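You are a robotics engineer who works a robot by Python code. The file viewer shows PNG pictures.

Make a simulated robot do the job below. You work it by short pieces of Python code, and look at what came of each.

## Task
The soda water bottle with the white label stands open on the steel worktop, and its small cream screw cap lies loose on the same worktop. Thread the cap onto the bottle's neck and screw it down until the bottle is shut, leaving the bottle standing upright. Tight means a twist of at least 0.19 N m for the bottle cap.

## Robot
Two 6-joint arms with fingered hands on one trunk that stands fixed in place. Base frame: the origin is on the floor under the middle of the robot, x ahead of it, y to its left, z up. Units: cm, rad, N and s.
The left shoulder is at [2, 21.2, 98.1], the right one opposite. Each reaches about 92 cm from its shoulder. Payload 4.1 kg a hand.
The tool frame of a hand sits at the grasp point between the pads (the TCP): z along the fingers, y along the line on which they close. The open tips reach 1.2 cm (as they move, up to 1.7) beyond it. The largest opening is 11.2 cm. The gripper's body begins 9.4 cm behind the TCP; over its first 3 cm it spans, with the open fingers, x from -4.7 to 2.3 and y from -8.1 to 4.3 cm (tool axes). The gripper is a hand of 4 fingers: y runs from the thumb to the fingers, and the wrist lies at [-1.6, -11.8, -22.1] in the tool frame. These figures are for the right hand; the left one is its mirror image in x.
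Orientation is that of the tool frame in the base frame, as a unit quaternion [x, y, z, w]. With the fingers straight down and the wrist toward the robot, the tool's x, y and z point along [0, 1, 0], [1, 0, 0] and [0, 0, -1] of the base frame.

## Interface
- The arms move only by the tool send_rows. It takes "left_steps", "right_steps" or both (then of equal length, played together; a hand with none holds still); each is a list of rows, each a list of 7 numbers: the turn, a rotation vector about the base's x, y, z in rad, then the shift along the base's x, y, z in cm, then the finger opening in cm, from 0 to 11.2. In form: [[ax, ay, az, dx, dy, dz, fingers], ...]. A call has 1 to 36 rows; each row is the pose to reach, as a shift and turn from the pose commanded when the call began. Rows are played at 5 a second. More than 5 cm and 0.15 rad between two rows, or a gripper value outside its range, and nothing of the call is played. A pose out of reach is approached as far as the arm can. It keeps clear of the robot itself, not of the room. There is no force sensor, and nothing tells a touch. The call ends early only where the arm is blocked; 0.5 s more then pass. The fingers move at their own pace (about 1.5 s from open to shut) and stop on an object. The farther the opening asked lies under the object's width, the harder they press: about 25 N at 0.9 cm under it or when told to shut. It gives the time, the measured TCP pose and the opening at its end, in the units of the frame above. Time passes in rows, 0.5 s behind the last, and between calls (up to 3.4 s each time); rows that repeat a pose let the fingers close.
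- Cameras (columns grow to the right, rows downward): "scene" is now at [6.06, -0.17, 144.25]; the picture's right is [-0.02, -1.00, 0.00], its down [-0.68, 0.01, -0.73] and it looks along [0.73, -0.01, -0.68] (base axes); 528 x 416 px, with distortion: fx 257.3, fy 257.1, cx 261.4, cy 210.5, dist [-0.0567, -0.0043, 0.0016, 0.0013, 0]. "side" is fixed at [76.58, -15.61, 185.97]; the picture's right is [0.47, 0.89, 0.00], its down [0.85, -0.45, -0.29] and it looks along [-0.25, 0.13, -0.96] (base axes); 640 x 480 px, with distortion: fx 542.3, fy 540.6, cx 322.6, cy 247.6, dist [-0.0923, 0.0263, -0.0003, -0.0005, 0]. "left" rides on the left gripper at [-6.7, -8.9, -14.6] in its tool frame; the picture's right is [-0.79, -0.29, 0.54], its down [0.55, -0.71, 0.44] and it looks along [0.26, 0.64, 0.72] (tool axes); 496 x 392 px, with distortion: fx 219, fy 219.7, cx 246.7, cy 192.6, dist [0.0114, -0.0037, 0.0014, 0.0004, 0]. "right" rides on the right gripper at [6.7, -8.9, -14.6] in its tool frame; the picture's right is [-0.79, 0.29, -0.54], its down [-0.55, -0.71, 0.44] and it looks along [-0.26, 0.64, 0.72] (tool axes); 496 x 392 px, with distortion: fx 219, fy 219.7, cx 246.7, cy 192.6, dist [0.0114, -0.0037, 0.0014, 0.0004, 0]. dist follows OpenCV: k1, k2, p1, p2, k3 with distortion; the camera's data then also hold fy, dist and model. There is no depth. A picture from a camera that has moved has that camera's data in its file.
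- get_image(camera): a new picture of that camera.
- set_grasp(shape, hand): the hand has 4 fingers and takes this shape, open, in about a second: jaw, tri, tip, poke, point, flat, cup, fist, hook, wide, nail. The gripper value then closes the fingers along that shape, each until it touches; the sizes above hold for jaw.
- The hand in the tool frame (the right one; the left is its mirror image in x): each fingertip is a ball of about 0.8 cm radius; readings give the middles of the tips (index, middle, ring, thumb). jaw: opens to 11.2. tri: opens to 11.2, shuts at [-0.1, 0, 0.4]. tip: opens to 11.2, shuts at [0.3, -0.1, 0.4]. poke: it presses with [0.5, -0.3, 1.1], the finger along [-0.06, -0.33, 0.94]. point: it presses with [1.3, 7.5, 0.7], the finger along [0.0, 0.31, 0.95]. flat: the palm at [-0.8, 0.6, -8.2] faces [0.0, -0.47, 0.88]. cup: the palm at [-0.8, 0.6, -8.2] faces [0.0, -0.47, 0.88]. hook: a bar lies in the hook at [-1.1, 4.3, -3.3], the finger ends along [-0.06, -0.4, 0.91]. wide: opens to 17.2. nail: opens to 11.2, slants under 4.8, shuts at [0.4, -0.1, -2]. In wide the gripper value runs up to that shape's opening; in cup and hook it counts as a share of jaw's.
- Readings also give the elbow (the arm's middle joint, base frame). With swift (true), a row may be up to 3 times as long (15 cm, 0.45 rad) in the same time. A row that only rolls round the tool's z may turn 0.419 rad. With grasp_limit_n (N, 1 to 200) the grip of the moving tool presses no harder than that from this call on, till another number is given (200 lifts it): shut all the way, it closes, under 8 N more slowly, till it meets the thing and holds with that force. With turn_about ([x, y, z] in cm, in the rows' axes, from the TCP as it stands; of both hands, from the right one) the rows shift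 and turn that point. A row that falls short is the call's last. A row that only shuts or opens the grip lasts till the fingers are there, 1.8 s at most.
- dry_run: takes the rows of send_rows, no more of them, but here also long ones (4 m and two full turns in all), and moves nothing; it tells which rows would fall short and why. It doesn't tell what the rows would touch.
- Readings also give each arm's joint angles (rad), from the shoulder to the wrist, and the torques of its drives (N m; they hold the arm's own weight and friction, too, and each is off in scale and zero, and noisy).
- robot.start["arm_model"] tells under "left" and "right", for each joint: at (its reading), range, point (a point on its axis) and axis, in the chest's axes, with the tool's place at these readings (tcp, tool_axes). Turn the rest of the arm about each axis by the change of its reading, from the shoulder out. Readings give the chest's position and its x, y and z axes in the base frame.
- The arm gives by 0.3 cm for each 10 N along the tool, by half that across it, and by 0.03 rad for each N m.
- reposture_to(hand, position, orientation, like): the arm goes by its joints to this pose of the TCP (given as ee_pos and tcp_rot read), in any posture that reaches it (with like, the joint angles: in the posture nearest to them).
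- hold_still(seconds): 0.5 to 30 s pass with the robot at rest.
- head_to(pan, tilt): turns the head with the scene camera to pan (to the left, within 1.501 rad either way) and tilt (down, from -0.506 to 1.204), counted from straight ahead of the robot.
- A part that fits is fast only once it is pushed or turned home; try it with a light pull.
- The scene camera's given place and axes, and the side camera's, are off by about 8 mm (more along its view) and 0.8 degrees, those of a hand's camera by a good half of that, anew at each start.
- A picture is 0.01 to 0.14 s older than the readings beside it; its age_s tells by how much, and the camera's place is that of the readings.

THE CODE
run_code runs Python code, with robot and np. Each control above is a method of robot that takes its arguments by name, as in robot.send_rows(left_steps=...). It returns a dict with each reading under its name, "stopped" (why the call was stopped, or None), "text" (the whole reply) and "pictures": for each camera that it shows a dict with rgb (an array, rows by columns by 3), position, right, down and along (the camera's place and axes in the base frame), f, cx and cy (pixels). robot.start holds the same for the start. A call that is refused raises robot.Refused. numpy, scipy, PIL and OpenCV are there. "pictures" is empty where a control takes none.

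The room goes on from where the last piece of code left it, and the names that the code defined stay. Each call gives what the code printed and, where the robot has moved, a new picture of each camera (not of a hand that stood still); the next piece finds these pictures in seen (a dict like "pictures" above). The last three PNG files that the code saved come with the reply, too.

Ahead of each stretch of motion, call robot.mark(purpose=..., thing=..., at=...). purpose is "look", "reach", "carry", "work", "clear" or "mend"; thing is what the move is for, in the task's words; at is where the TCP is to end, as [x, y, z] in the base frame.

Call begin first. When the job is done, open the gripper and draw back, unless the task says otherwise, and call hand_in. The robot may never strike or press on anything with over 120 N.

Request:
begin()

```text
The code runs in /workdir/runs/start0.
time_s: 0.0
left_ee_pos: [44.01, 14.92, 120.36]
left_tcp_rot: [0.757, 0.653, -0.001, 0.0]
left_opening: 11.16
left_shape: jaw
left_fingertips: [[-1.19, 6.37, 0.48], [1.15, 6.46, 0.41], [3.43, 6.34, 0.03], [-0.05, -6.37, 0.21]]
left_joint angles: [-0.677, 0.07, 0.0, 1.621, -0.62, 1.121, 0.597]
left_joint torques: [-3.98, -4.87, 0.19, -5.6, -0.94, -0.66, -0.04]
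left_elbow: [6.75, 30.05, 133.9]
right_ee_pos: [39.62, -24.24, 123.32]
right_tcp_rot: [0.757, 0.653, 0.0, 0.0]
right_opening: 11.16
right_shape: jaw
right_fingertips: [[1.25, 6.28, 0.35], [-1.11, 6.39, 0.31], [-3.44, 6.43, 0.05], [0.0, -6.4, 0.15]]
right_joint angles: [-0.648, -0.082, 0.0, 1.639, -0.726, 1.318, 0.768]
right_joint torques: [-2.3, -2.32, -0.04, -6.11, -1.34, -0.69, 0.02]
right_elbow: [2.35, -33.52, 133.36]
chest position: [0.08, -0.05, 97.98]
chest axes: [[1.0, 0.0, 0.0], [0.0, 1.0, 0.0], [0.0, 0.0, 1.0]]
head pan, tilt: [-0.019, 0.749]
at 0 s; pictures: scene, right, left, side
```

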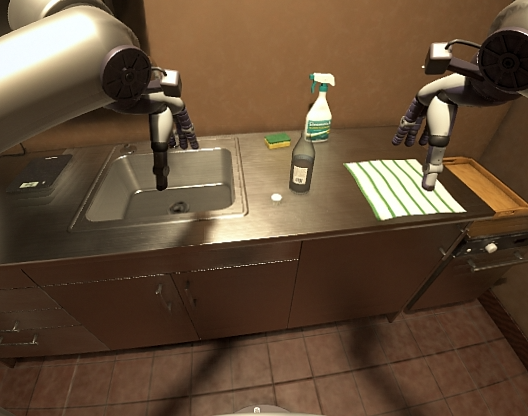

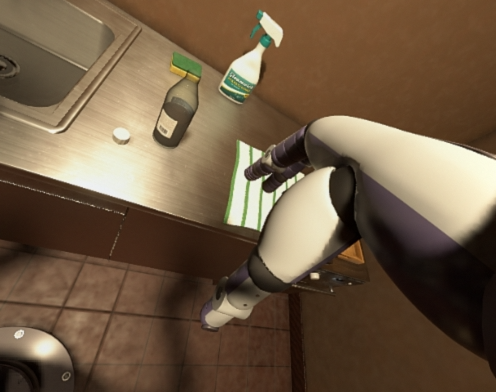

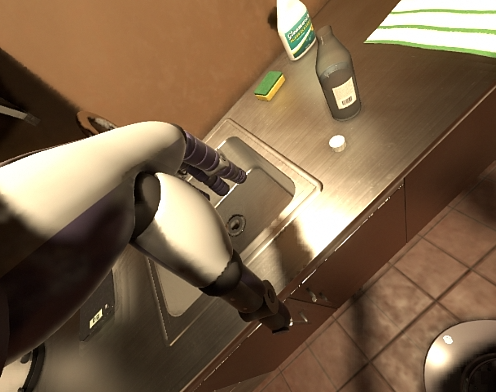

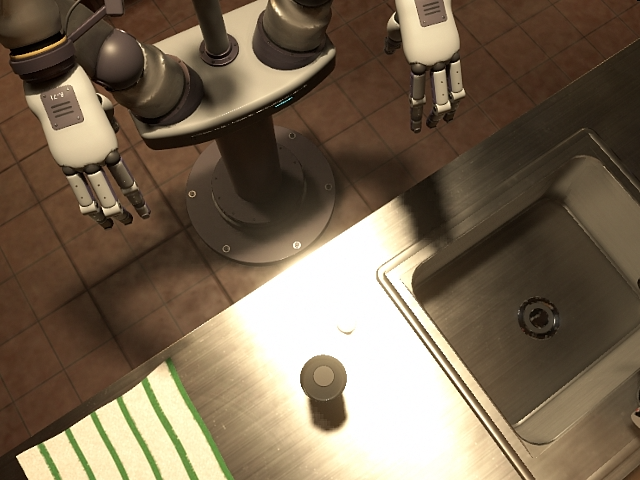

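```python
import cv2, json
from PIL import Image
S=robot.start
print(S.keys())
for k,v in S['pictures'].items():
    print(k,{a:b for a,b in v.items() if a!='rgb'})
print(json.dumps(S['arm_model'],default=str))
def crop(p,x0,y0,x1,y1,s,name):
    im=p['rgb'][y0:y1,x0:x1]
    im=cv2.resize(im,None,fx=s,fy=s,interpolation=cv2.INTER_CUBIC)
    Image.fromarray(im).save(name)
P=S['pictures']
crop(P['scene'],255,115,335,215,9,'a.png')
crop(P['right'],100,60,220,160,8,'b.png')
crop(P['left'],290,10,390,165,6,'c.png')
```

```text
dict_keys(['stopped', 'text', 'time_s', 'left_ee_pos', 'left_tcp_rot', 'left_opening', 'left_shape', 'left_fingertips', 'left_joint angles', 'left_joint torques', 'left_elbow', 'right_ee_pos', 'right_tcp_rot', 'right_opening', 'right_shape', 'right_fingertips', 'right_joint angles', 'right_joint torques', 'right_elbow', 'chest position', 'chest axes', 'head pan, tilt', 'pictures', 'arm_model'])
scene {'position': array([  6.06,  -0.17, 144.25]), 'right': array([-0.0189, -0.9998,  0.    ]), 'down': array([-0.6808,  0.0128, -0.7323]), 'along': array([ 0.7322, -0.0138, -0.6809]), 'f': 257.3, 'cx': 261.4, 'cy': 210.5, 'fy': 257.1, 'dist': array([-0.0567, -0.0043,  0.0016,  0.0013,  0.    ]), 'model': 'radial', 'age_s': 0.033}
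right {'position': array([ 31.75, -16.31, 137.98]), 'right': array([ 0.1674, -0.8259,  0.5383]), 'down': array([-0.7837, -0.4428, -0.4356]), 'along': array([ 0.5982, -0.3489, -0.7214]), 'f': 219.0, 'cx': 246.7, 'cy': 192.6, 'fy': 219.7, 'dist': array([ 0.0114, -0.0037,  0.0014,  0.0004,  0.    ]), 'model': 'radial', 'age_s': 0.035}
left {'position': array([ 33.98,   9.7 , 134.91]), 'right': array([-0.3981, -0.742 , -0.5394]), 'down': array([-0.6221,  0.6506, -0.4357]), 'along': array([ 0.6742,  0.1621, -0.7206]), 'f': 219.0, 'cx': 246.7, 'cy': 192.6, 'fy': 219.7, 'dist': array([ 0.0114, -0.0037,  0.0014,  0.0004,  0.    ]), 'model': 'radial', 'age_s': 0.039}
side {'position': array([ 76.58, -15.61, 185.97]), 'right': array([0.465 , 0.8853, 0.    ]), 'down': array([ 0.8485, -0.4457, -0.2854]), 'along': array([-0.2527,  0.1327, -0.9584]), 'f': 542.3, 'cx': 322.6, 'cy': 247.6, 'fy': 540.6, 'dist': array([-0.0923,  0.0263, -0.0003, -0.0005,  0.    ]), 'model': 'radial', 'age_s': 0.069}
{"left": {"at": [-0.67701, 0.07034, 0.0, 1.62159, -0.61889, 1.1198, 0.5969], "range": [[-2.25147, 2.25147], [-1.46608, 2.05949], [0.0, 0.0], [0.03491, 2.56563], [-2.86234, 2.86234], [-2.00713, 2.00713], [-3.00197, 3.00197]], "point": [[2.0, 15.66, -15.14], [2.0, 21.19, 0.0], [2.61, 24.55, 10.63], [6.86, 30.17, 35.98], [14.16, 25.52, 40.36], [32.47, 18.29, 44.38], [36.63, 17.67, 38.79]], "axis": [[0.0, 0.3429, 0.9394], [0.6265, 0.7322, -0.2673], [0.0, 0.0, 0.0], [0.6265, 0.7322, -0.2673], [-0.7737, 0.6256, -0.0998], [0.5649, 0.7526, 0.3383], [-0.5953, 0.0879, 0.7987]], "slides": [false, false, false, false, false, false, false], "tcp": [43.92, 14.93, 22.24], "tool_axes": [[0.146, 0.9893, 0.0], [0.9893, -0.146, 0.0], [0.0, 0.0, -1.0]]}, "right": {"at": [-0.64682, -0.08151, 0.0, 1.63869, -0.72676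, 1.31737, 0.76725], "range": [[-2.25147, 2.25147], [-1.46608, 2.05949], [0.0, 0.0], [0.03491, 2.56563], [-2.86234, 2.86234], [-2.00713, 2.00713], [-3.00197, 3.00197]], "point": [[2.0, -15.66, -15.14], [2.0, -21.19, 0.0], [1.28, -25.52, 10.27], [2.47, -33.68, 35.25], [9.6, -29.91, 40.62], [27.61, -24.15, 47.42], [31.78, -24.76, 41.83]], "axis": [[0.0, 0.3429, -0.9394], [-0.6027, 0.7496, 0.2736], [0.0, 0.0, 0.0], [-0.6027, 0.7496, 0.2736], [0.7979, 0.5615, 0.2193], [-0.4433, 0.7931, -0.4177], [0.5955, -0.0878, -0.7986]], "slides": [false, false, false, false, false, false, false], "tcp": [39.55, -24.24, 25.29], "tool_axes": [[0.146, 0.9893, 0.0], [0.9893, -0.146, 0.0001], [0.0001, 0.0, -1.0]]}}
at 0 s; pictures: a.png, b.png, c.png
```

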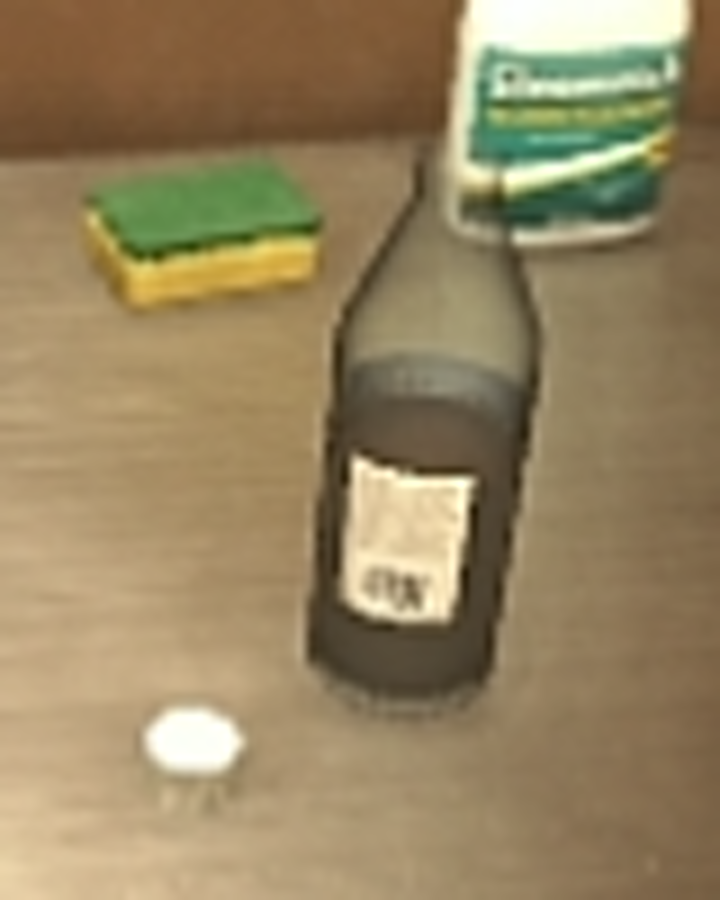

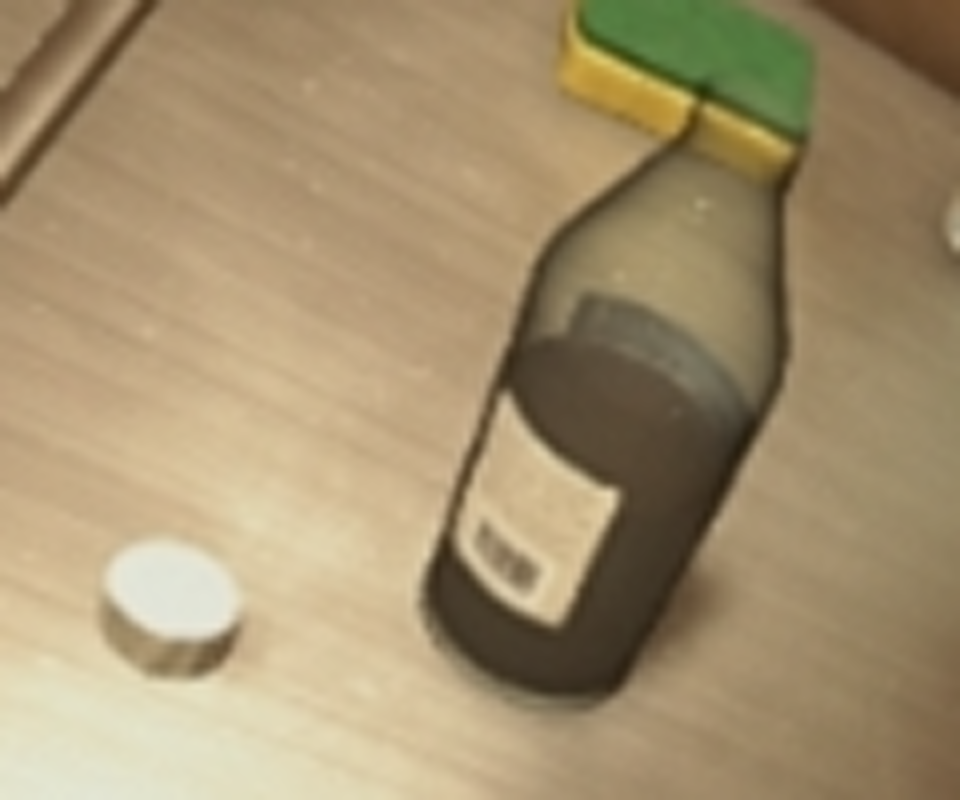

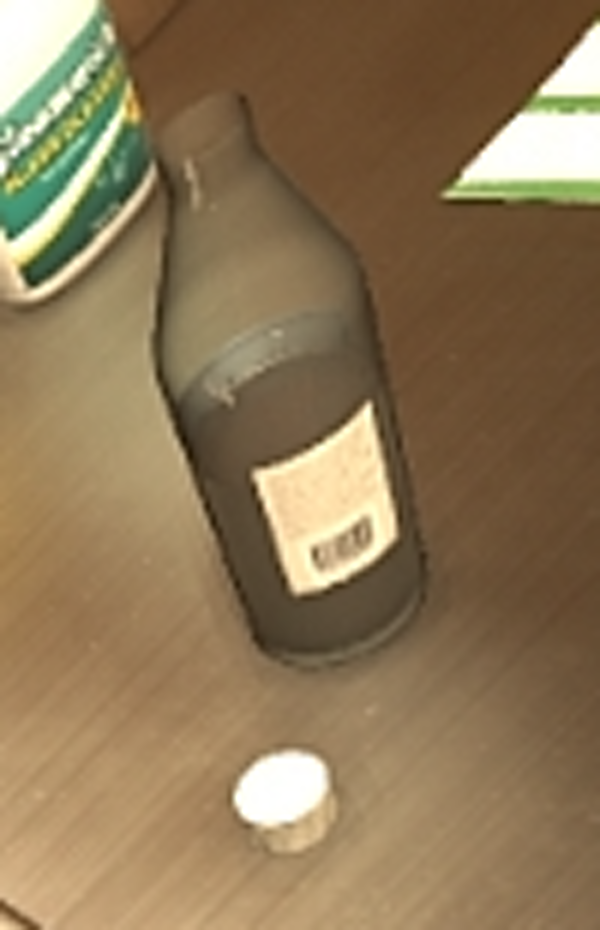

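```python
from scipy.spatial.transform import Rotation as Rot
def Kof(p): return np.array([[p['f'],0,p['cx']],[0,p.get('fy',p['f']),p['cy']],[0,0,1.]])
def Rof(p): return np.array([p['right'],p['down'],p['along']],float)
def ray(p,u,v):
    x=cv2.undistortPoints(np.array([[[u,v]]],float),Kof(p),np.array(p['dist'],float))[0,0]
    d=Rof(p).T@np.array([x[0],x[1],1.]); return np.array(p['position'],float),d/np.linalg.norm(d)
def proj(p,X):
    X=np.atleast_2d(np.array(X,float)); Y=(X-p['position'])@Rof(p).T
    return cv2.projectPoints(Y,np.zeros(3),np.zeros(3),Kof(p),np.array(p['dist'],float))[0][:,0]
def tri(rs):
    A=np.zeros((3,3));b=np.zeros(3)
    for o,d in rs:
        M=np.eye(3)-np.outer(d,d);A+=M;b+=M@o
    X=np.linalg.solve(A,b)
    return X,[round(float(np.linalg.norm(np.cross(X-o,d))),2) for o,d in rs]
def onz(r,z): o,d=r; return o+d*(z-o[2])/d[2]
def uv(x,y,x0,y0,s): return (x0+(x+.5)/s-.5,y0+(y+.5)/s-.5)
crop(P['side'],285,305,375,415,9,'a.png')
caps=[ray(P['scene'],*uv(194,740,255,115,9)),ray(P['right'],*uv(172,590,100,60,8)),ray(P['left'],*uv(283,787,290,10,6)),ray(P['side'],345.5,325)]
print(tri(caps),tri(caps[1:3]),tri(caps[:3]))
tops=[ray(P['scene'],*uv(465,155,255,115,9)),ray(P['right'],*uv(758,100,100,60,8)),ray(P['left'],*uv(200,120,290,10,6)),ray(P['side'],323.5,376)]
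print(tri(tops),tri(tops[1:3]))
```

```text
(array([66.27189123, -5.2507153 , 93.82134952]), [0.55, 0.69, 0.44, 0.56]) (array([65.93137797, -4.65175382, 94.22106275]), [0.05, 0.05]) (array([65.80068382, -5.0259414 , 94.34647946]), [0.72, 0.34, 0.41])
(array([ 73.03070017, -13.23325362, 112.0679864 ]), [0.71, 0.81, 0.34, 0.38]) (array([ 72.56869187, -12.54297242, 112.48705601]), [0.2, 0.2])
at 0 s; pictures: a.png
```

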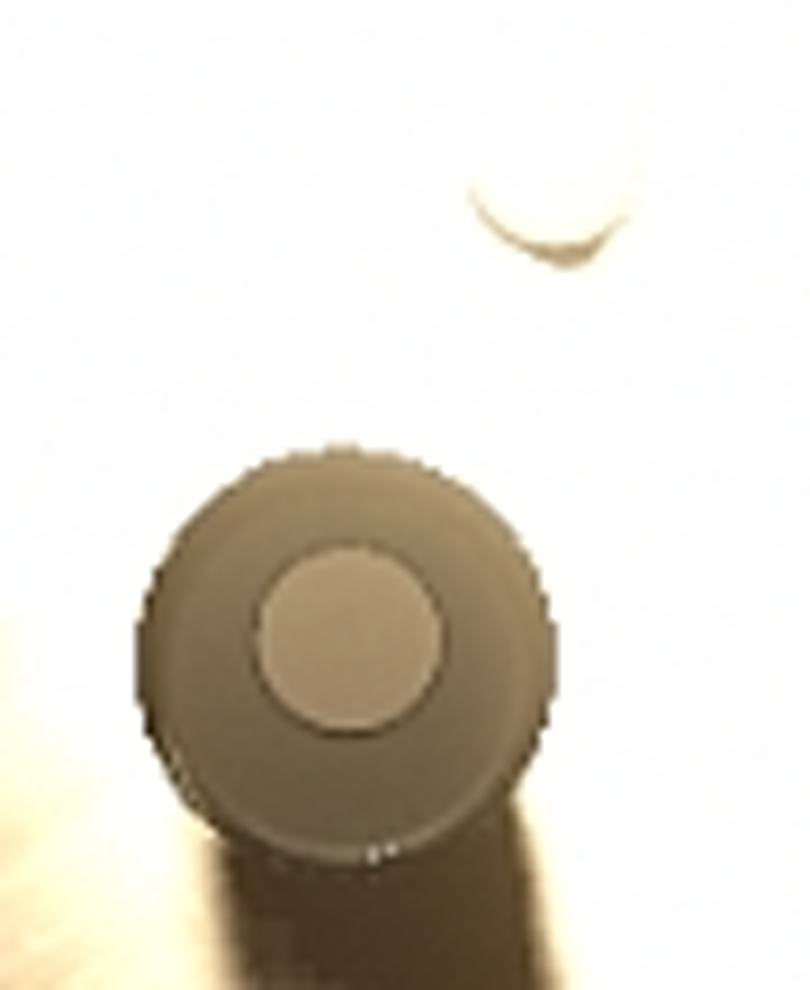

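```python
from scipy.optimize import least_squares
AM=S['arm_model']; CH=np.array(S['chest position'])
def fk(side,q,pts=False):
    m=AM[side]; R=np.eye(3); t=np.zeros(3); out=[]
    for i in range(7):
        a=np.array(m['axis'][i]); p=np.array(m['point'][i])
        out.append(R@p+t+CH)
        if np.linalg.norm(a)<.5: continue
        Ri=Rot.from_rotvec(a/np.linalg.norm(a)*(q[i]-m['at'][i])).as_matrix()
        t=t+R@(p-Ri@p); R=R@Ri
    pos=R@np.array(m['tcp'])+t+CH; Rt=R@np.array(m['tool_axes']).T
    return (pos,Rt,np.array(out)) if pts else (pos,Rt)
IDX=[0,1,3,4,5,6]
def ik(side,pos,Rt,q0):
    m=AM[side]; rg=np.array(m['range'])[IDX]
    def f(x):
        q=np.zeros(7);q[IDX]=x; p,R=fk(side,q)
        return np.r_[p-pos,30*Rot.from_matrix(R@Rt.T).as_rotvec()]
    r=least_squares(f,np.clip(np.array(q0)[IDX],rg[:,0]+1e-3,rg[:,1]-1e-3),bounds=(rg[:,0],rg[:,1]))
    q=np.zeros(7);q[IDX]=r.x; return q,np.linalg.norm(r.fun)
def Rdown(yaw):
    y=np.array([np.cos(yaw),np.sin(yaw),0]); z=np.array([0,0,-1.]); return np.array([np.cross(y,z),y,z]).T
np.set_printoptions(precision=2,suppress=True,linewidth=170)
for u,v in [(400,196),(160,365),(250,296),(560,80)]: print('edge',onz(ray(P['side'],u,v),92.6))
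for u,v in [(0,183),(125,209),(220,228)]: print('edge r',onz(ray(P['right'],u,v),92.6))
for u,v in [(377,272),(585,130)]: print('sink',onz(ray(P['side'],u,v),92.6))
for u,v in [(167,362),(232,478)]: print('towel',onz(ray(P['side'],u,v),92.6))
for B in [(72.7,-12.8),(64,-13),(61,-13),(59,-14)]:
    print(B)
    for sgn in (1,-1):
        q=np.array(S['right_joint angles'])
        for a in range(0,150,15):
            q,e=ik('right',np.array([*B,112.5]),Rdown(np.radians(sgn*a)),q)
            print('  ',sgn*a,q,round(e,2))
            if e>.3: break
```

```text
edge [49.77 14.68 92.6 ]
edge [ 57.63 -37.01  92.6 ]
edge [ 53.91 -18.08  92.6 ]
edge [42.83 56.76 92.6 ]
edge r [47.28  4.4  92.6 ]
edge r [ 51.05 -13.03  92.6 ]
edge r [ 55.66 -33.23  92.6 ]
sink [60.46  3.76 92.6 ]
sink [54.55 54.5  92.6 ]
towel [ 57.72 -35.72  92.6 ]
towel [ 79.76 -33.86  92.6 ]
(72.7, -12.8)
   0 [-0.4   0.99  0.    0.34 -0.54  1.26  0.3 ] 2.37
   0 [-0.4   0.99  0.    0.34 -0.54  1.26  0.3 ] 2.37
(64, -13)
   0 [-0.45  0.62  0.    1.07 -0.63  1.04  0.55] 0.0
   15 [-0.41  0.63  0.    0.98 -0.42  1.04  0.16] 0.0
   30 [-0.36  0.69  0.    0.79 -0.19  1.16 -0.23] 0.0
   45 [-0.32  0.86  0.    0.36 -0.01  1.46 -0.55] 0.0
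   60 [-0.28  0.92  0.    0.2   0.12  1.62 -0.79] 1.78
   0 [-0.45  0.62  0.    1.07 -0.63  1.04  0.55] 0.0
   -15 [-0.49  0.65  0.    1.08 -0.79  1.14  0.88] 0.0
   -30 [-0.52  0.72  0.    0.98 -0.88  1.31  1.12] 0.0
   -45 [-0.54  0.85  0.    0.76 -0.92  1.53  1.28] 0.0
   -60 [-0.55  1.04  0.    0.4  -0.98  1.77  1.35] 0.9
(61, -13)
   0 [-0.48  0.51  0.    1.27 -0.68  0.98  0.63] 0.0
   15 [-0.43  0.52  0.    1.19 -0.46  0.96  0.23] 0.0
   30 [-0.38  0.56  0.    1.03 -0.22  1.04 -0.18] 0.0
   45 [-0.33  0.64  0.    0.8  -0.02  1.24 -0.53] 0.0
   60 [-0.29  0.83  0.    0.37  0.12  1.58 -0.79] 0.0
   75 [-0.27  0.91  0.    0.18  0.22  1.78 -0.99] 1.91
   0 [-0.48  0.51  0.    1.27 -0.68  0.98  0.63] 0.0
   -15 [-0.51  0.55  0.    1.27 -0.82  1.09  0.97] 0.0
   -30 [-0.55  0.61  0.    1.2  -0.9   1.26  1.22] 0.0
   -45 [-0.57  0.71  0.    1.05 -0.93  1.46  1.41] 0.0
   -60 [-0.58  0.86  0.    0.78 -0.94  1.7   1.53] 0.0
   -75 [-0.57  1.05  0.    0.4  -0.99  1.94  1.58] 1.05
(59, -14)
   0 [-0.48  0.44  0.    1.38 -0.69  0.95  0.67] 0.0
   15 [-0.43  0.44  0.    1.3  -0.47  0.92  0.25] 0.0
   30 [-0.38  0.48  0.    1.16 -0.22  1.   -0.17] 0.0
   45 [-0.33  0.55  0.    0.96 -0.02  1.17 -0.53] 0.0
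   60 [-0.29  0.67  0.    0.68  0.12  1.43 -0.81] 0.0
   75 [-0.26  0.9   0.    0.18  0.23  1.82 -0.99] 0.63
   0 [-0.48  0.44  0.    1.38 -0.69  0.95  0.67] 0.0
   -15 [-0.52  0.47  0.    1.39 -0.84  1.06  1.01] 0.0
   -30 [-0.55  0.53  0.    1.33 -0.91  1.23  1.27] 0.0
   -45 [-0.57  0.62  0.    1.2  -0.94  1.43  1.47] 0.0
   -60 [-0.58  0.74  0.    1.01 -0.94  1.64  1.62] 0.0
   -75 [-0.58  0.92  0.    0.65 -0.95  1.89  1.69] 0.0
   -90 [-0.57  0.97  0.    0.58 -0.94  2.01  1.89] 1.99
at 0 s; pictures: none, as the robot has not moved
```

```python
def Rside(a):
    z=np.array([np.cos(a),-np.sin(a),0]); y=np.array([np.sin(a),np.cos(a),0]); return np.array([np.cross(y,z),y,z]).T
for a in (40,50,60,70,80):
    print('a',a)
    q=np.array(S['left_joint angles']); p0,R0=fk('left',q)
    R1=Rside(np.radians(a)); p1=np.array([72.7,-12.8,102])-27*R1[:,2]
    rv=Rot.from_matrix(R1@R0.T).as_rotvec()
    qs=[]
    for s in np.linspace(0,1,21):
        q,e=ik('left',p0+(p1-p0)*s,Rot.from_rotvec(rv*s).as_matrix()@R0,q); qs.append(np.r_[q,e])
    qs=np.array(qs); print('  path max step',np.abs(np.diff(qs[:,:7],axis=0)).max(0),'err',qs[:,7].max(), 'min|q6|',np.abs(qs[:,5]).min(),'rot',np.linalg.norm(rv))
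    for p in (p1,[73.2,-13.6,102],[60,-13,102]):
        q,e=ik('left',np.array(p),R1,q); print('  ',np.array(p),q,round(e,2),fk('left',q,True)[2][[3,5]].ravel())
def drawcirc(p,im,c,r,x0,y0,s,col=(255,0,0)):
    th=np.linspace(0,2*np.pi,60); X=np.c_[c[0]+r*np.cos(th),c[1]+r*np.sin(th),np.full(60,c[2])]
    U=(proj(p,X)-[x0,y0]+.5)*s-.5
    cv2.polylines(im,[np.round(U*16).astype(np.int32)],True,col,1,cv2.LINE_AA,4)
def over(p,box,s,circs,name=None):
    x0,y0,x1,y1=box; im=cv2.resize(np.ascontiguousarray(p['rgb'][y0:y1,x0:x1]),None,fx=s,fy=s,interpolation=cv2.INTER_CUBIC)
    for c,r in circs: drawcirc(p,im,c,r,x0,y0,s)
    if name: Image.fromarray(im).save(name)
    return im
b=(72.55,-12.55)
C=[((*b,92.6),3.3),((*b,106),3.3),((*b,110.8),1.45),((*b,112.5),1.45),((65.93,-4.65,94.2),1.6),((65.93,-4.65,92.6),1.6)]
over(P['right'],(100,55,220,160),8,C,'b.png'); over(P['left'],(290,10,390,165),6,C,'c.png'); _=over(P['scene'],(255,115,335,215),9,C,'a.png')
```

```text
a 40
  path max step [0.14 0.03 0.   0.1  0.71 0.13 0.71] err 22.661214121700933 min|q6| 0.11576797381815916 rot 1.8113015968225086
   [ 52.02   4.56 102.  ] [-0.47  0.15  0.    2.18 -1.68  0.47  3.  ] 22.66 [ 10.12  29.75 133.48  34.04  13.43 126.53]
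   [ 73.2 -13.6 102. ] [-0.6   1.75  0.    0.03 -1.72  0.7   3.  ] 10.43 [ 31.82  -1.38  95.29  55.71 -16.48 104.63]
   [ 60 -13 102] [-0.84  1.78  0.    0.03 -1.66  1.17  3.  ] 19.11 [ 25.91  -7.64  96.29  45.33 -27.79 106.46]
a 50
  path max step [0.18 0.03 0.   0.1  0.83 0.16 0.79] err 21.204472432836344 min|q6| 0.0034321354998740187 rot 1.7399575801138585
   [ 55.34   7.88 102.  ] [-0.25  0.19  0.    2.09 -1.82  0.16  3.  ] 21.2 [ 12.52  30.96 132.53  38.89  19.45 124.94]
   [ 73.2 -13.6 102. ] [-0.49  1.74  0.    0.03 -1.74  0.35  3.  ] 11.73 [ 33.9    1.75  94.77  59.36 -10.84 103.69]
   [ 60 -13 102] [-0.78  1.78  0.    0.03 -1.66  0.95  3.  ] 21.82 [ 27.38  -6.35  96.15  47.97 -25.37 106.19]
a 60
  path max step [0.11 0.07 0.   0.08 0.57 0.12 0.55] err 7.092622081879012e-11 min|q6| 0.11989312912146903 rot 1.6796201792548497
   [ 59.2   10.58 102.  ] [ 0.19  0.6   0.    2.11  2.49  1.08 -1.64] 0.0 [ 25.59  35.19 123.45  37.89  23.84 100.35]
   [ 73.2 -13.6 102. ] [-0.25  1.06  0.    1.36  2.86  0.72 -1.7 ] 1.84 [ 35.24  18.31 115.04  53.08   1.36 100.1 ]
   [ 60 -13 102] [-0.25  0.87  0.    1.93  2.86  1.09 -1.79] 4.08 [ 31.82  21.19 120.66  41.17   4.21  99.38]
a 70
  path max step [0.06 0.06 0.   0.03 0.26 0.09 0.22] err 2.516435881883658e-11 min|q6| 0.3787707720428209 rot 1.6316031988275628
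   [ 63.47  12.57 102.  ] [ 0.23  0.66  0.    1.75  2.09  0.92 -1.24] 0.0 [ 27.12  36.   121.45  44.78  29.33 100.35]
   [ 73.2 -13.6 102. ] [-0.23  1.06  0.    1.26  2.59  0.63 -1.47] 0.0 [ 35.47  18.94 114.68  54.52   3.15 100.35]
   [ 60 -13 102] [-0.27  0.85  0.    1.91  2.82  1.02 -1.75] 0.0 [ 31.39  20.89 121.2   41.32   3.75 100.35]
a 80
  path max step [0.06 0.06 0.   0.03 0.17 0.08 0.12] err 2.7926269718969896e-10 min|q6| 0.5785228452523775 rot 1.5970892397726077
   [ 68.01  13.79 102.  ] [ 0.23  0.79  0.    1.33  1.7   0.92 -0.78] 0.0 [ 30.43  35.35 117.8   52.52  33.53 100.35]
   [ 73.2 -13.6 102. ] [-0.21  1.1   0.    1.04  2.07  0.57 -0.96] 0.0 [ 36.12  19.03 113.34  57.71   6.14 100.35]
   [ 60 -13 102] [-0.21  0.86  0.    1.76  2.49  0.89 -1.51] 0.0 [ 31.89  22.47 120.53  44.51   6.74 100.35]
at 0 s; pictures: b.png, c.png, a.png
```

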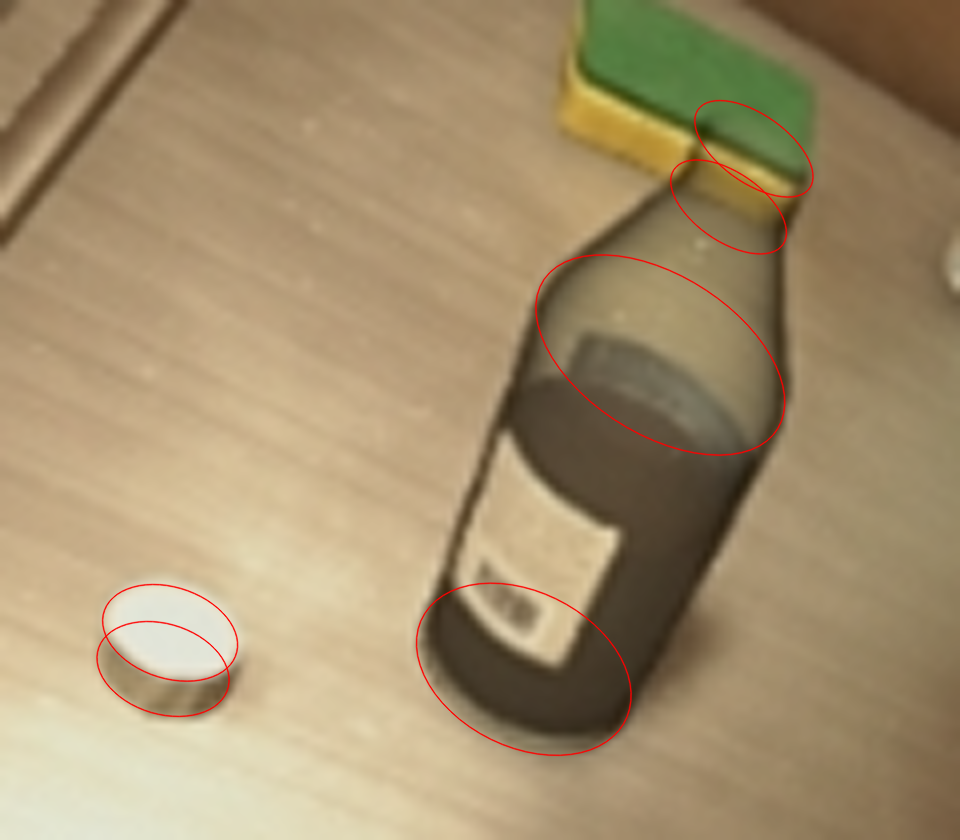

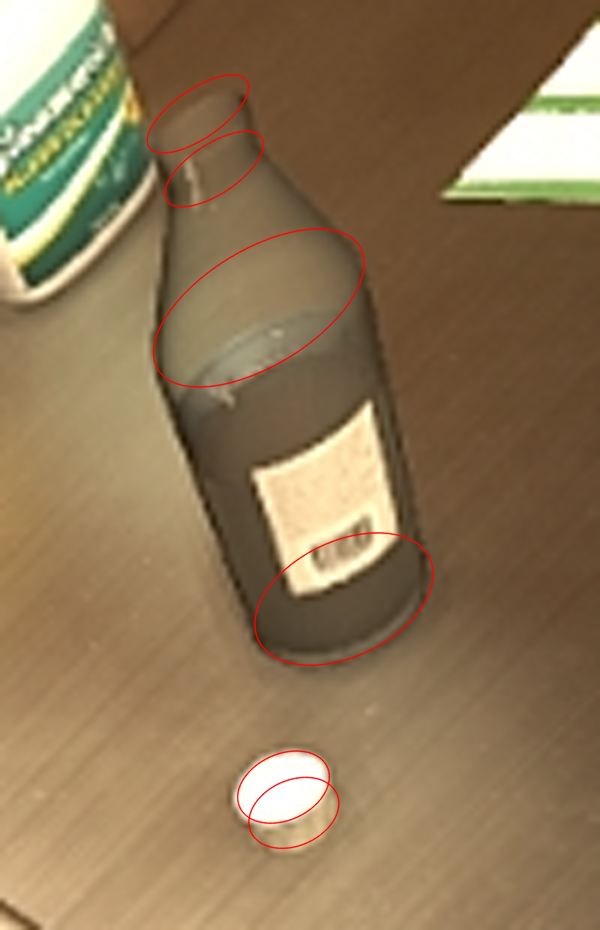

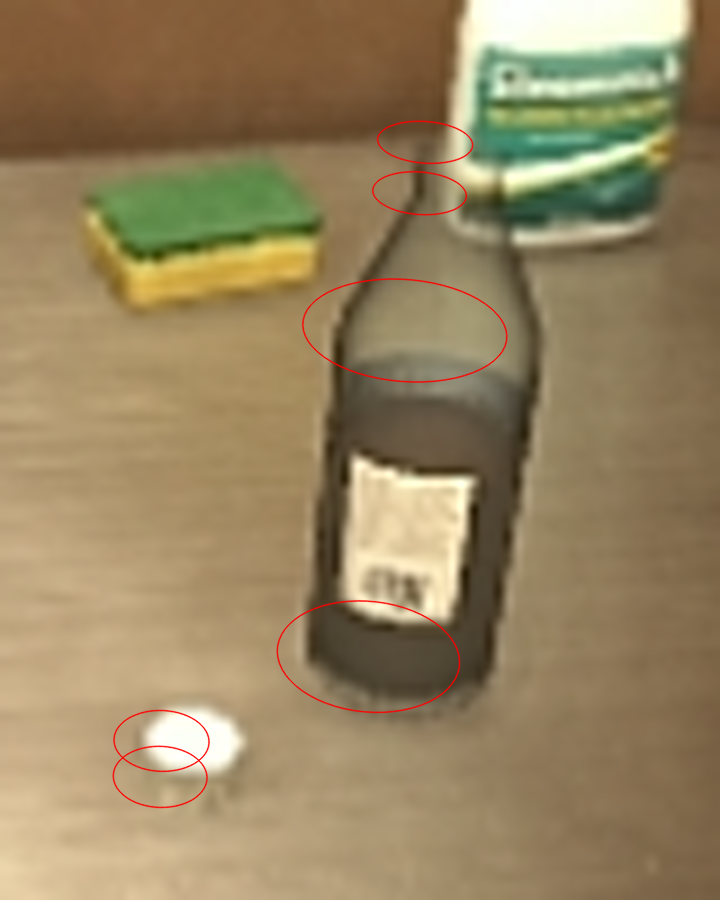

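```python
CMD={s:dict(p=np.array(S[s+'_ee_pos'],float),R=Rot.from_quat(S[s+'_tcp_rot']).as_matrix(),g=11.2) for s in('left','right')}
LOG=[]
def ease(n): 
    t=np.arange(1,n+1)/n; return (1-np.cos(np.pi*t))/2
def seg(a,p=None,R=None,g=None,n=10,e=None):
    p=a['p'] if p is None else np.array(p,float); R=a['R'] if R is None else R; g=a['g'] if g is None else g
    rv=Rot.from_matrix(R@a['R'].T).as_rotvec()
    return [dict(p=a['p']+(p-a['p'])*s,R=Rot.from_rotvec(rv*s).as_matrix()@a['R'],g=a['g']+(g-a['g'])*s) for s in (ease(n) if e is None else e)]
def rows(side,W):
    a=CMD[side]
    return [[*map(float,Rot.from_matrix(w['R']@a['R'].T).as_rotvec()),*map(float,w['p']-a['p']),float(np.clip(w['g'],0,11.2))] for w in W]
def args(L,R):
    k={}
    if L: k['left_steps']=rows('left',L)
    if R: k['right_steps']=rows('right',R)
    return k
def dry(L=None,R=None): print(robot.dry_run(**args(L,R))['text'])
def go(L=None,R=None,quiet=False,**kw):
    r=robot.send_rows(**args(L,R),**kw)
    if L: CMD['left']=dict(L[-1])
    if R: CMD['right']=dict(R[-1])
    LOG.append(r)
    if r['stopped']: print('STOPPED',r['stopped'])
    if not quiet: rep(r,[s for s,w in(('left',L),('right',R)) if w])
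    return r
def rep(r,sides=('left','right')):
    print('t',r['time_s'])
    for s in sides:
        p=np.array(r[s+'_ee_pos']); R=Rot.from_quat(r[s+'_tcp_rot']).as_matrix()
        print(s,p,'dp',p-CMD[s]['p'],'drot(mrad)',1000*Rot.from_matrix(R@CMD[s]['R'].T).as_rotvec(),'open',r[s+'_opening'])
        print('   tips',r[s+'_fingertips'],'\n   q',r[s+'_joint angles'],'tau',r[s+'_joint torques'])
RL=Rside(np.radians(80))
WL=seg(CMD['left'],[68.0,13.8,102.5],RL,n=19)
WR=seg(CMD['right'],[66.0,-4.8,100.5],Rdown(np.radians(42)),g=5.6,n=19)
# keep the right hand's last part of the way steeper
for w,s in zip(WR,ease(19)): w['p'][2]+=5*np.sin(np.pi*s)
dry(WL,WR)
```

```text
every row is in reach
left fingertips at the last pose, as now bent (base frame): [[74.2, 14.5, 103.6], [74.3, 14.5, 101.3], [74.2, 14.9, 99.0], [61.6, 12.5, 102.5]]
right fingertips at the last pose, as now bent (base frame): [[69.8, 0.3, 100.1], [71.4, -1.3, 100.1], [73.0, -3.0, 100.5], [61.2, -9.1, 100.3]]
at 0 s; pictures: scene, side
```

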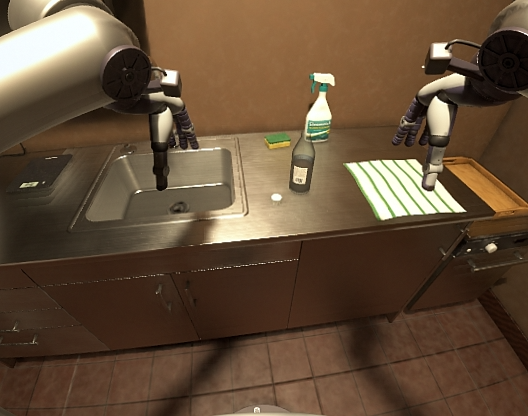

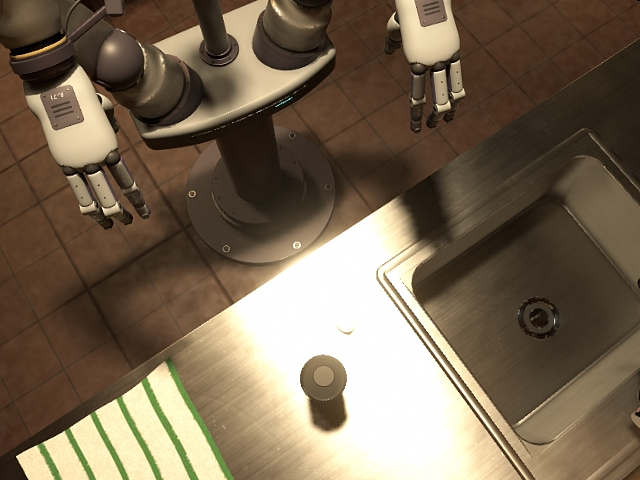

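```python
robot.mark(purpose='reach',thing='cream screw cap',at=[66.0,-4.8,93.9])
r=robot.set_grasp(shape='tri',hand='right'); print(r['right_fingertips'],r['right_opening'])
r1=go(WL,WR)
```

```text
[[1.25, 6.28, 0.35], [-1.11, 6.39, 0.31], [-2.79, -1.77, -3.66], [0.0, -6.4, 0.15]] 11.19
t 5.2
left [ 67.86  13.86 102.34] dp [-0.14  0.06 -0.16] drot(mrad) [-3.81 -2.34 -0.28] open 11.18
   tips [[-1.19, 6.37, 0.48], [1.15, 6.46, 0.41], [3.43, 6.34, 0.03], [-0.05, -6.37, 0.21]] 
   q [0.225, 0.789, 0.0, 1.332, 1.698, 0.92, -0.778] tau [-9.27, -17.24, 0.06, -4.51, 0.93, 0.86, -0.21]
right [ 66.04  -4.91 100.51] dp [ 0.04 -0.11  0.01] drot(mrad) [0.   0.   1.72] open 5.63
   tips [[0.83, 3.59, 0.38], [-1.1, 3.5, 0.39], [-2.73, -2.2, -4.55], [0.04, -3.66, 0.32]] 
   q [-0.372, 0.819, 0.0, 0.976, -0.086, 0.876, -0.41] tau [-7.61, -18.48, -0.15, -7.03, -0.57, -0.69, 0.03]
at 5 s; pictures: scene, right, left, side
```

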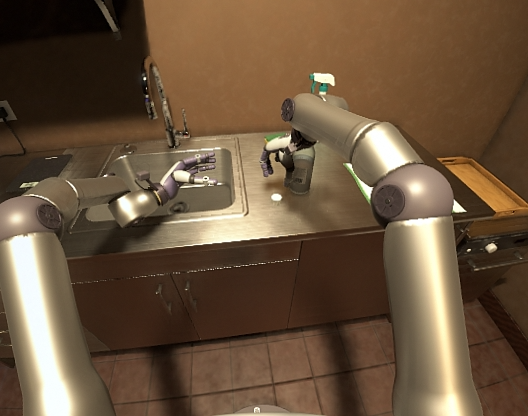

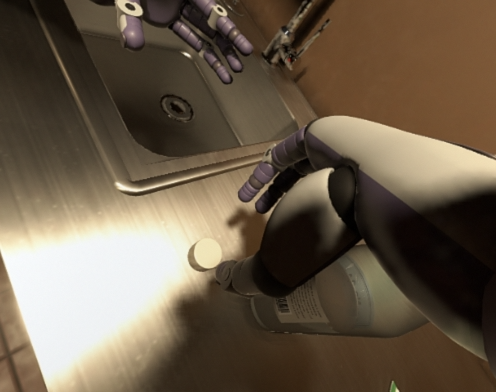

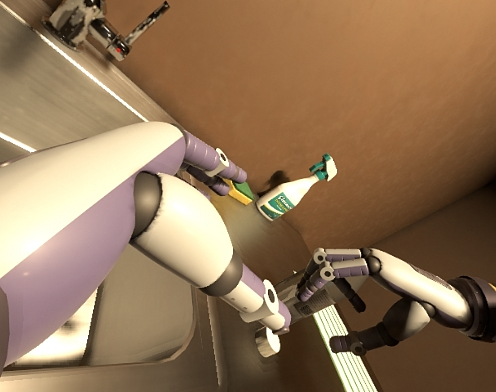

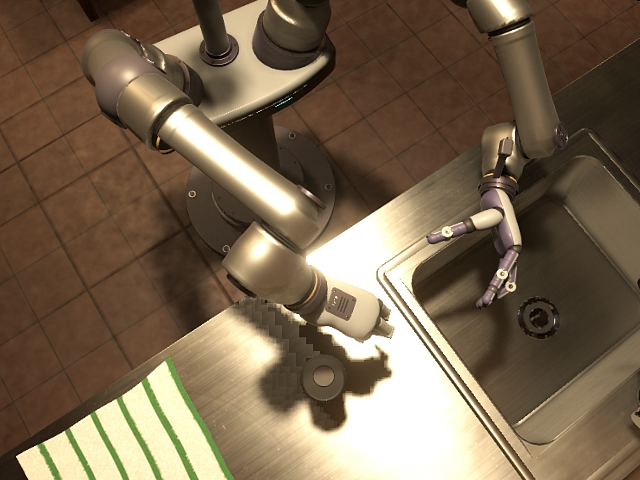

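```python
P1={k:dict(v) for k,v in seen.items()}
def pose(r,s): return np.array(r[s+'_ee_pos'],float),Rot.from_quat(r[s+'_tcp_rot']).as_matrix()
def tipsw(r,s):
    p,R=pose(r,s); return np.array(r[s+'_fingertips'])@R.T+p
def drawball(p,im,c,rad,x0,y0,s,col=(0,255,0)):
    d=np.array(c)-p['position']; d/=np.linalg.norm(d); a=np.cross(d,[0.3,0.2,1]); a/=np.linalg.norm(a); b=np.cross(d,a)
    th=np.linspace(0,2*np.pi,40); X=c+rad*(np.outer(np.cos(th),a)+np.outer(np.sin(th),b))
    U=(proj(p,X)-[x0,y0]+.5)*s-.5
    cv2.polylines(im,[np.round(U*16).astype(np.int32)],True,col,1,cv2.LINE_AA,4)
def view(p,box,s,circs=(),balls=(),name='a.png',gam=1.0):
    x0,y0,x1,y1=box; src=(255*(p['rgb'][y0:y1,x0:x1]/255.)**gam).astype(np.uint8)
    im=cv2.resize(np.ascontiguousarray(src),None,fx=s,fy=s,interpolation=cv2.INTER_CUBIC)
    for c,r in circs: drawcirc(p,im,c,r,x0,y0,s)
    for c in balls: drawball(p,im,c,.8,x0,y0,s)
    Image.fromarray(im).save(name); return im
B=np.r_[tipsw(r1,'left'),tipsw(r1,'right')]
C=[((65.93,-4.65,94.25),1.65),((65.93,-4.65,92.55),1.65)]
view(P1['right'],(175,150,295,305),7,C,B,'a.png',.7)
view(P1['left'],(235,240,385,375),7,C,B,'b.png',.7)
_=view(P1['right'],(105,0,265,95),6,C,B,'c.png',.7)
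```

```text
at 5 s; pictures: a.png, b.png, c.png
```

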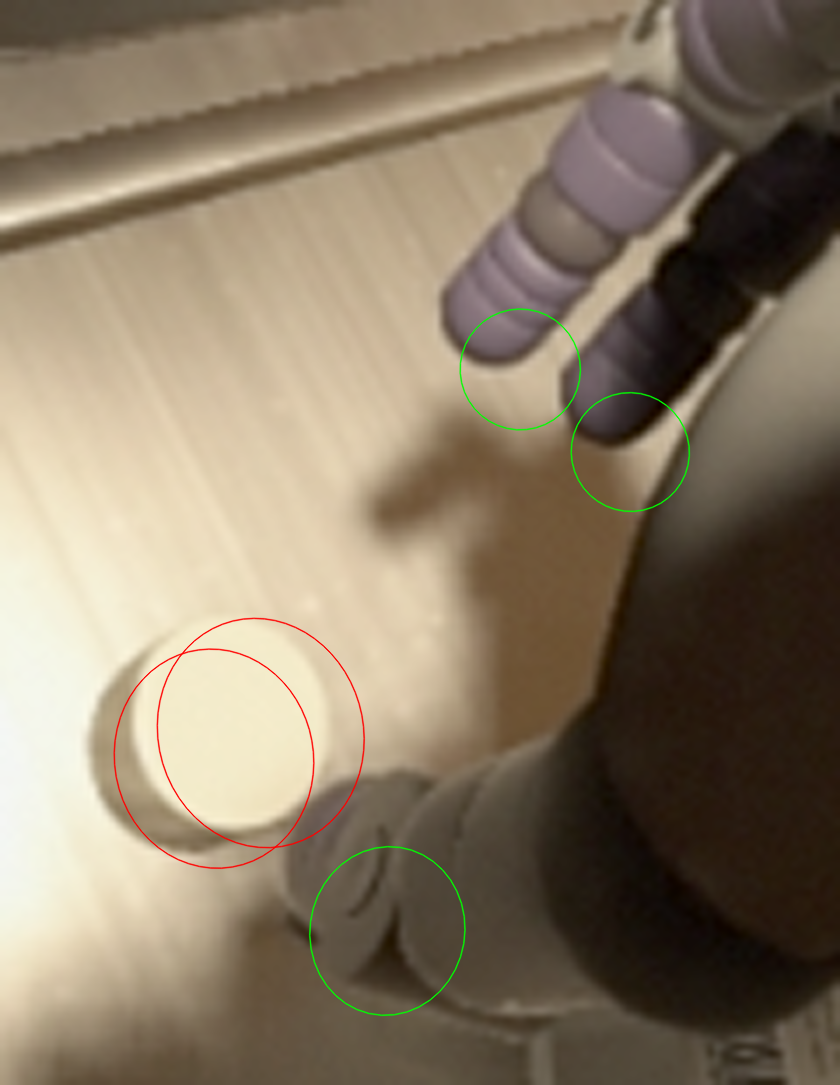

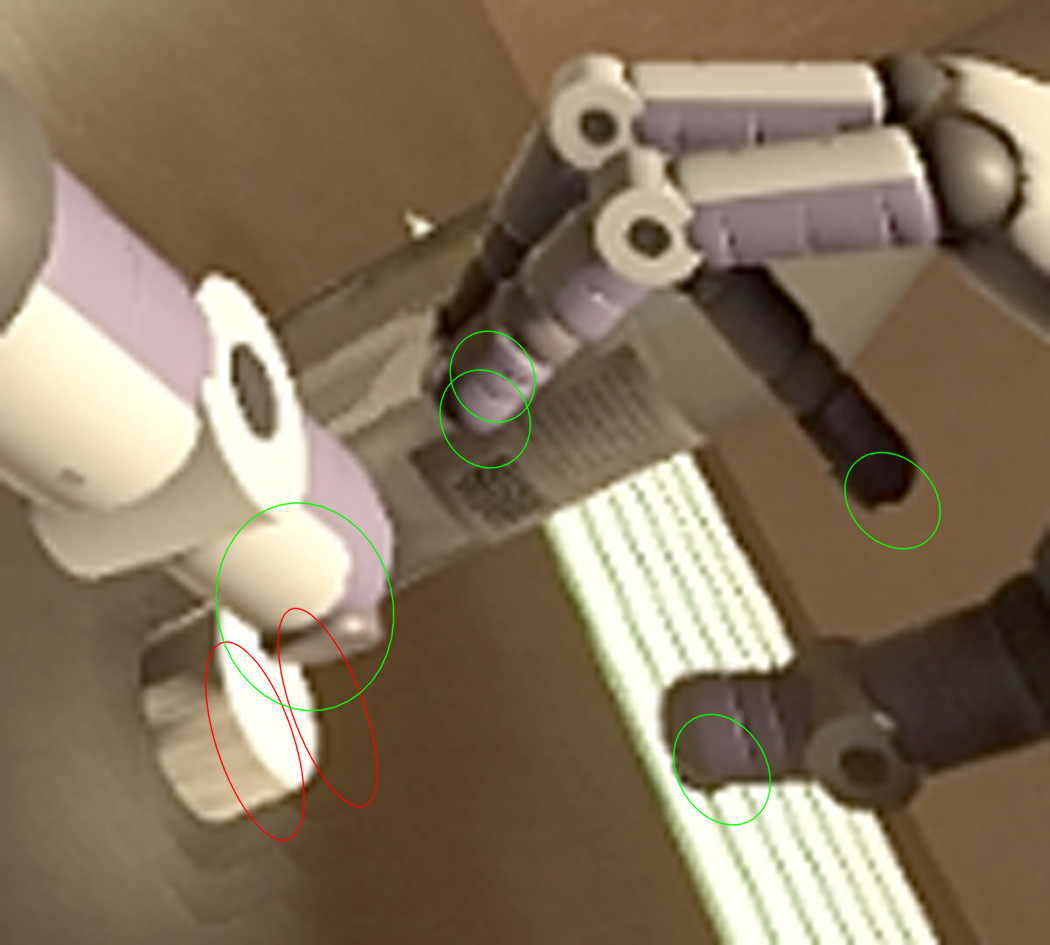

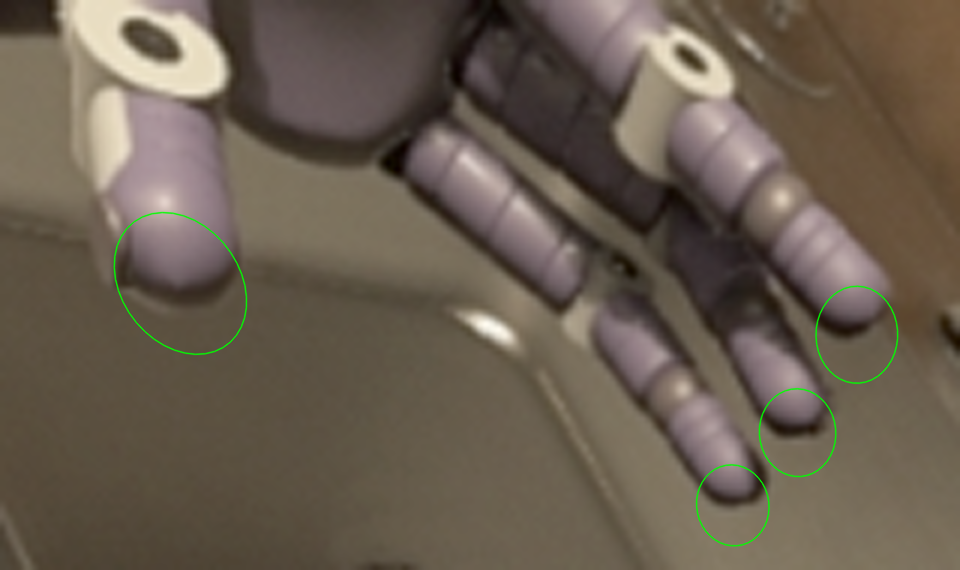

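```python
P0=P
def sheet(items,name,s=8,half=20,cols=4,gam=.8):
    T=[]
    for p,u,v in items:
        src=cv2.copyMakeBorder(p['rgb'],half,half,half,half,cv2.BORDER_CONSTANT)
        t=src[v:v+2*half,u:u+2*half]; t=(255*(t/255.)**gam).astype(np.uint8)
        t=cv2.resize(t,None,fx=s,fy=s,interpolation=cv2.INTER_CUBIC)
        for k in range(0,2*half,5):
            c=int((k+.5)*s); cv2.line(t,(c,0),(c,6),(255,0,0)); cv2.line(t,(0,c),(6,c),(255,0,0))
        c=int((half+.5)*s); cv2.drawMarker(t,(c,c),(255,0,0),cv2.MARKER_CROSS,8)
        cv2.putText(t,f'{u},{v}',(10,2*half*s-6),0,.5,(255,255,0)); T.append(t)
    while len(T)%cols: T.append(np.zeros_like(T[0]))
    Image.fromarray(np.vstack([np.hstack(T[i:i+cols]) for i in range(0,len(T),cols)])).save(name)
sheet([(P0['left'],236,224),(P0['right'],5,67),(P1['right'],177,108),(P0['side'],538,317),(P0['scene'],179,207),
       (P0['left'],269,85),(P0['right'],186,66),(P0['scene'],277,141),(P1['left'],240,192),
       (P0['left'],364,42),(P0['right'],239,141),(P0['right'],226,225),(P0['scene'],344,164),(P0['scene'],379,220),(P0['side'],167,362),(P1['right'],393,381)],'a.png',s=7)
sheet([(P0['right'],252,173),(P0['right'],269,187),(P0['right'],211,321),(P0['left'],241,176),(P0['left'],222,188),(P0['left'],282,321),
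       (P1['left'],241,176),(P1['left'],222,188),(P1['left'],278,321),(P1['right'],226,273),(P1['scene'],266,172),(P1['scene'],212,183),
       (P1['side'],433,238),(P1['side'],482,302),(P0['side'],417,127),(P0['side'],143,213)],'b.png',s=7)
```

```text
at 5 s; pictures: a.png, b.png
```

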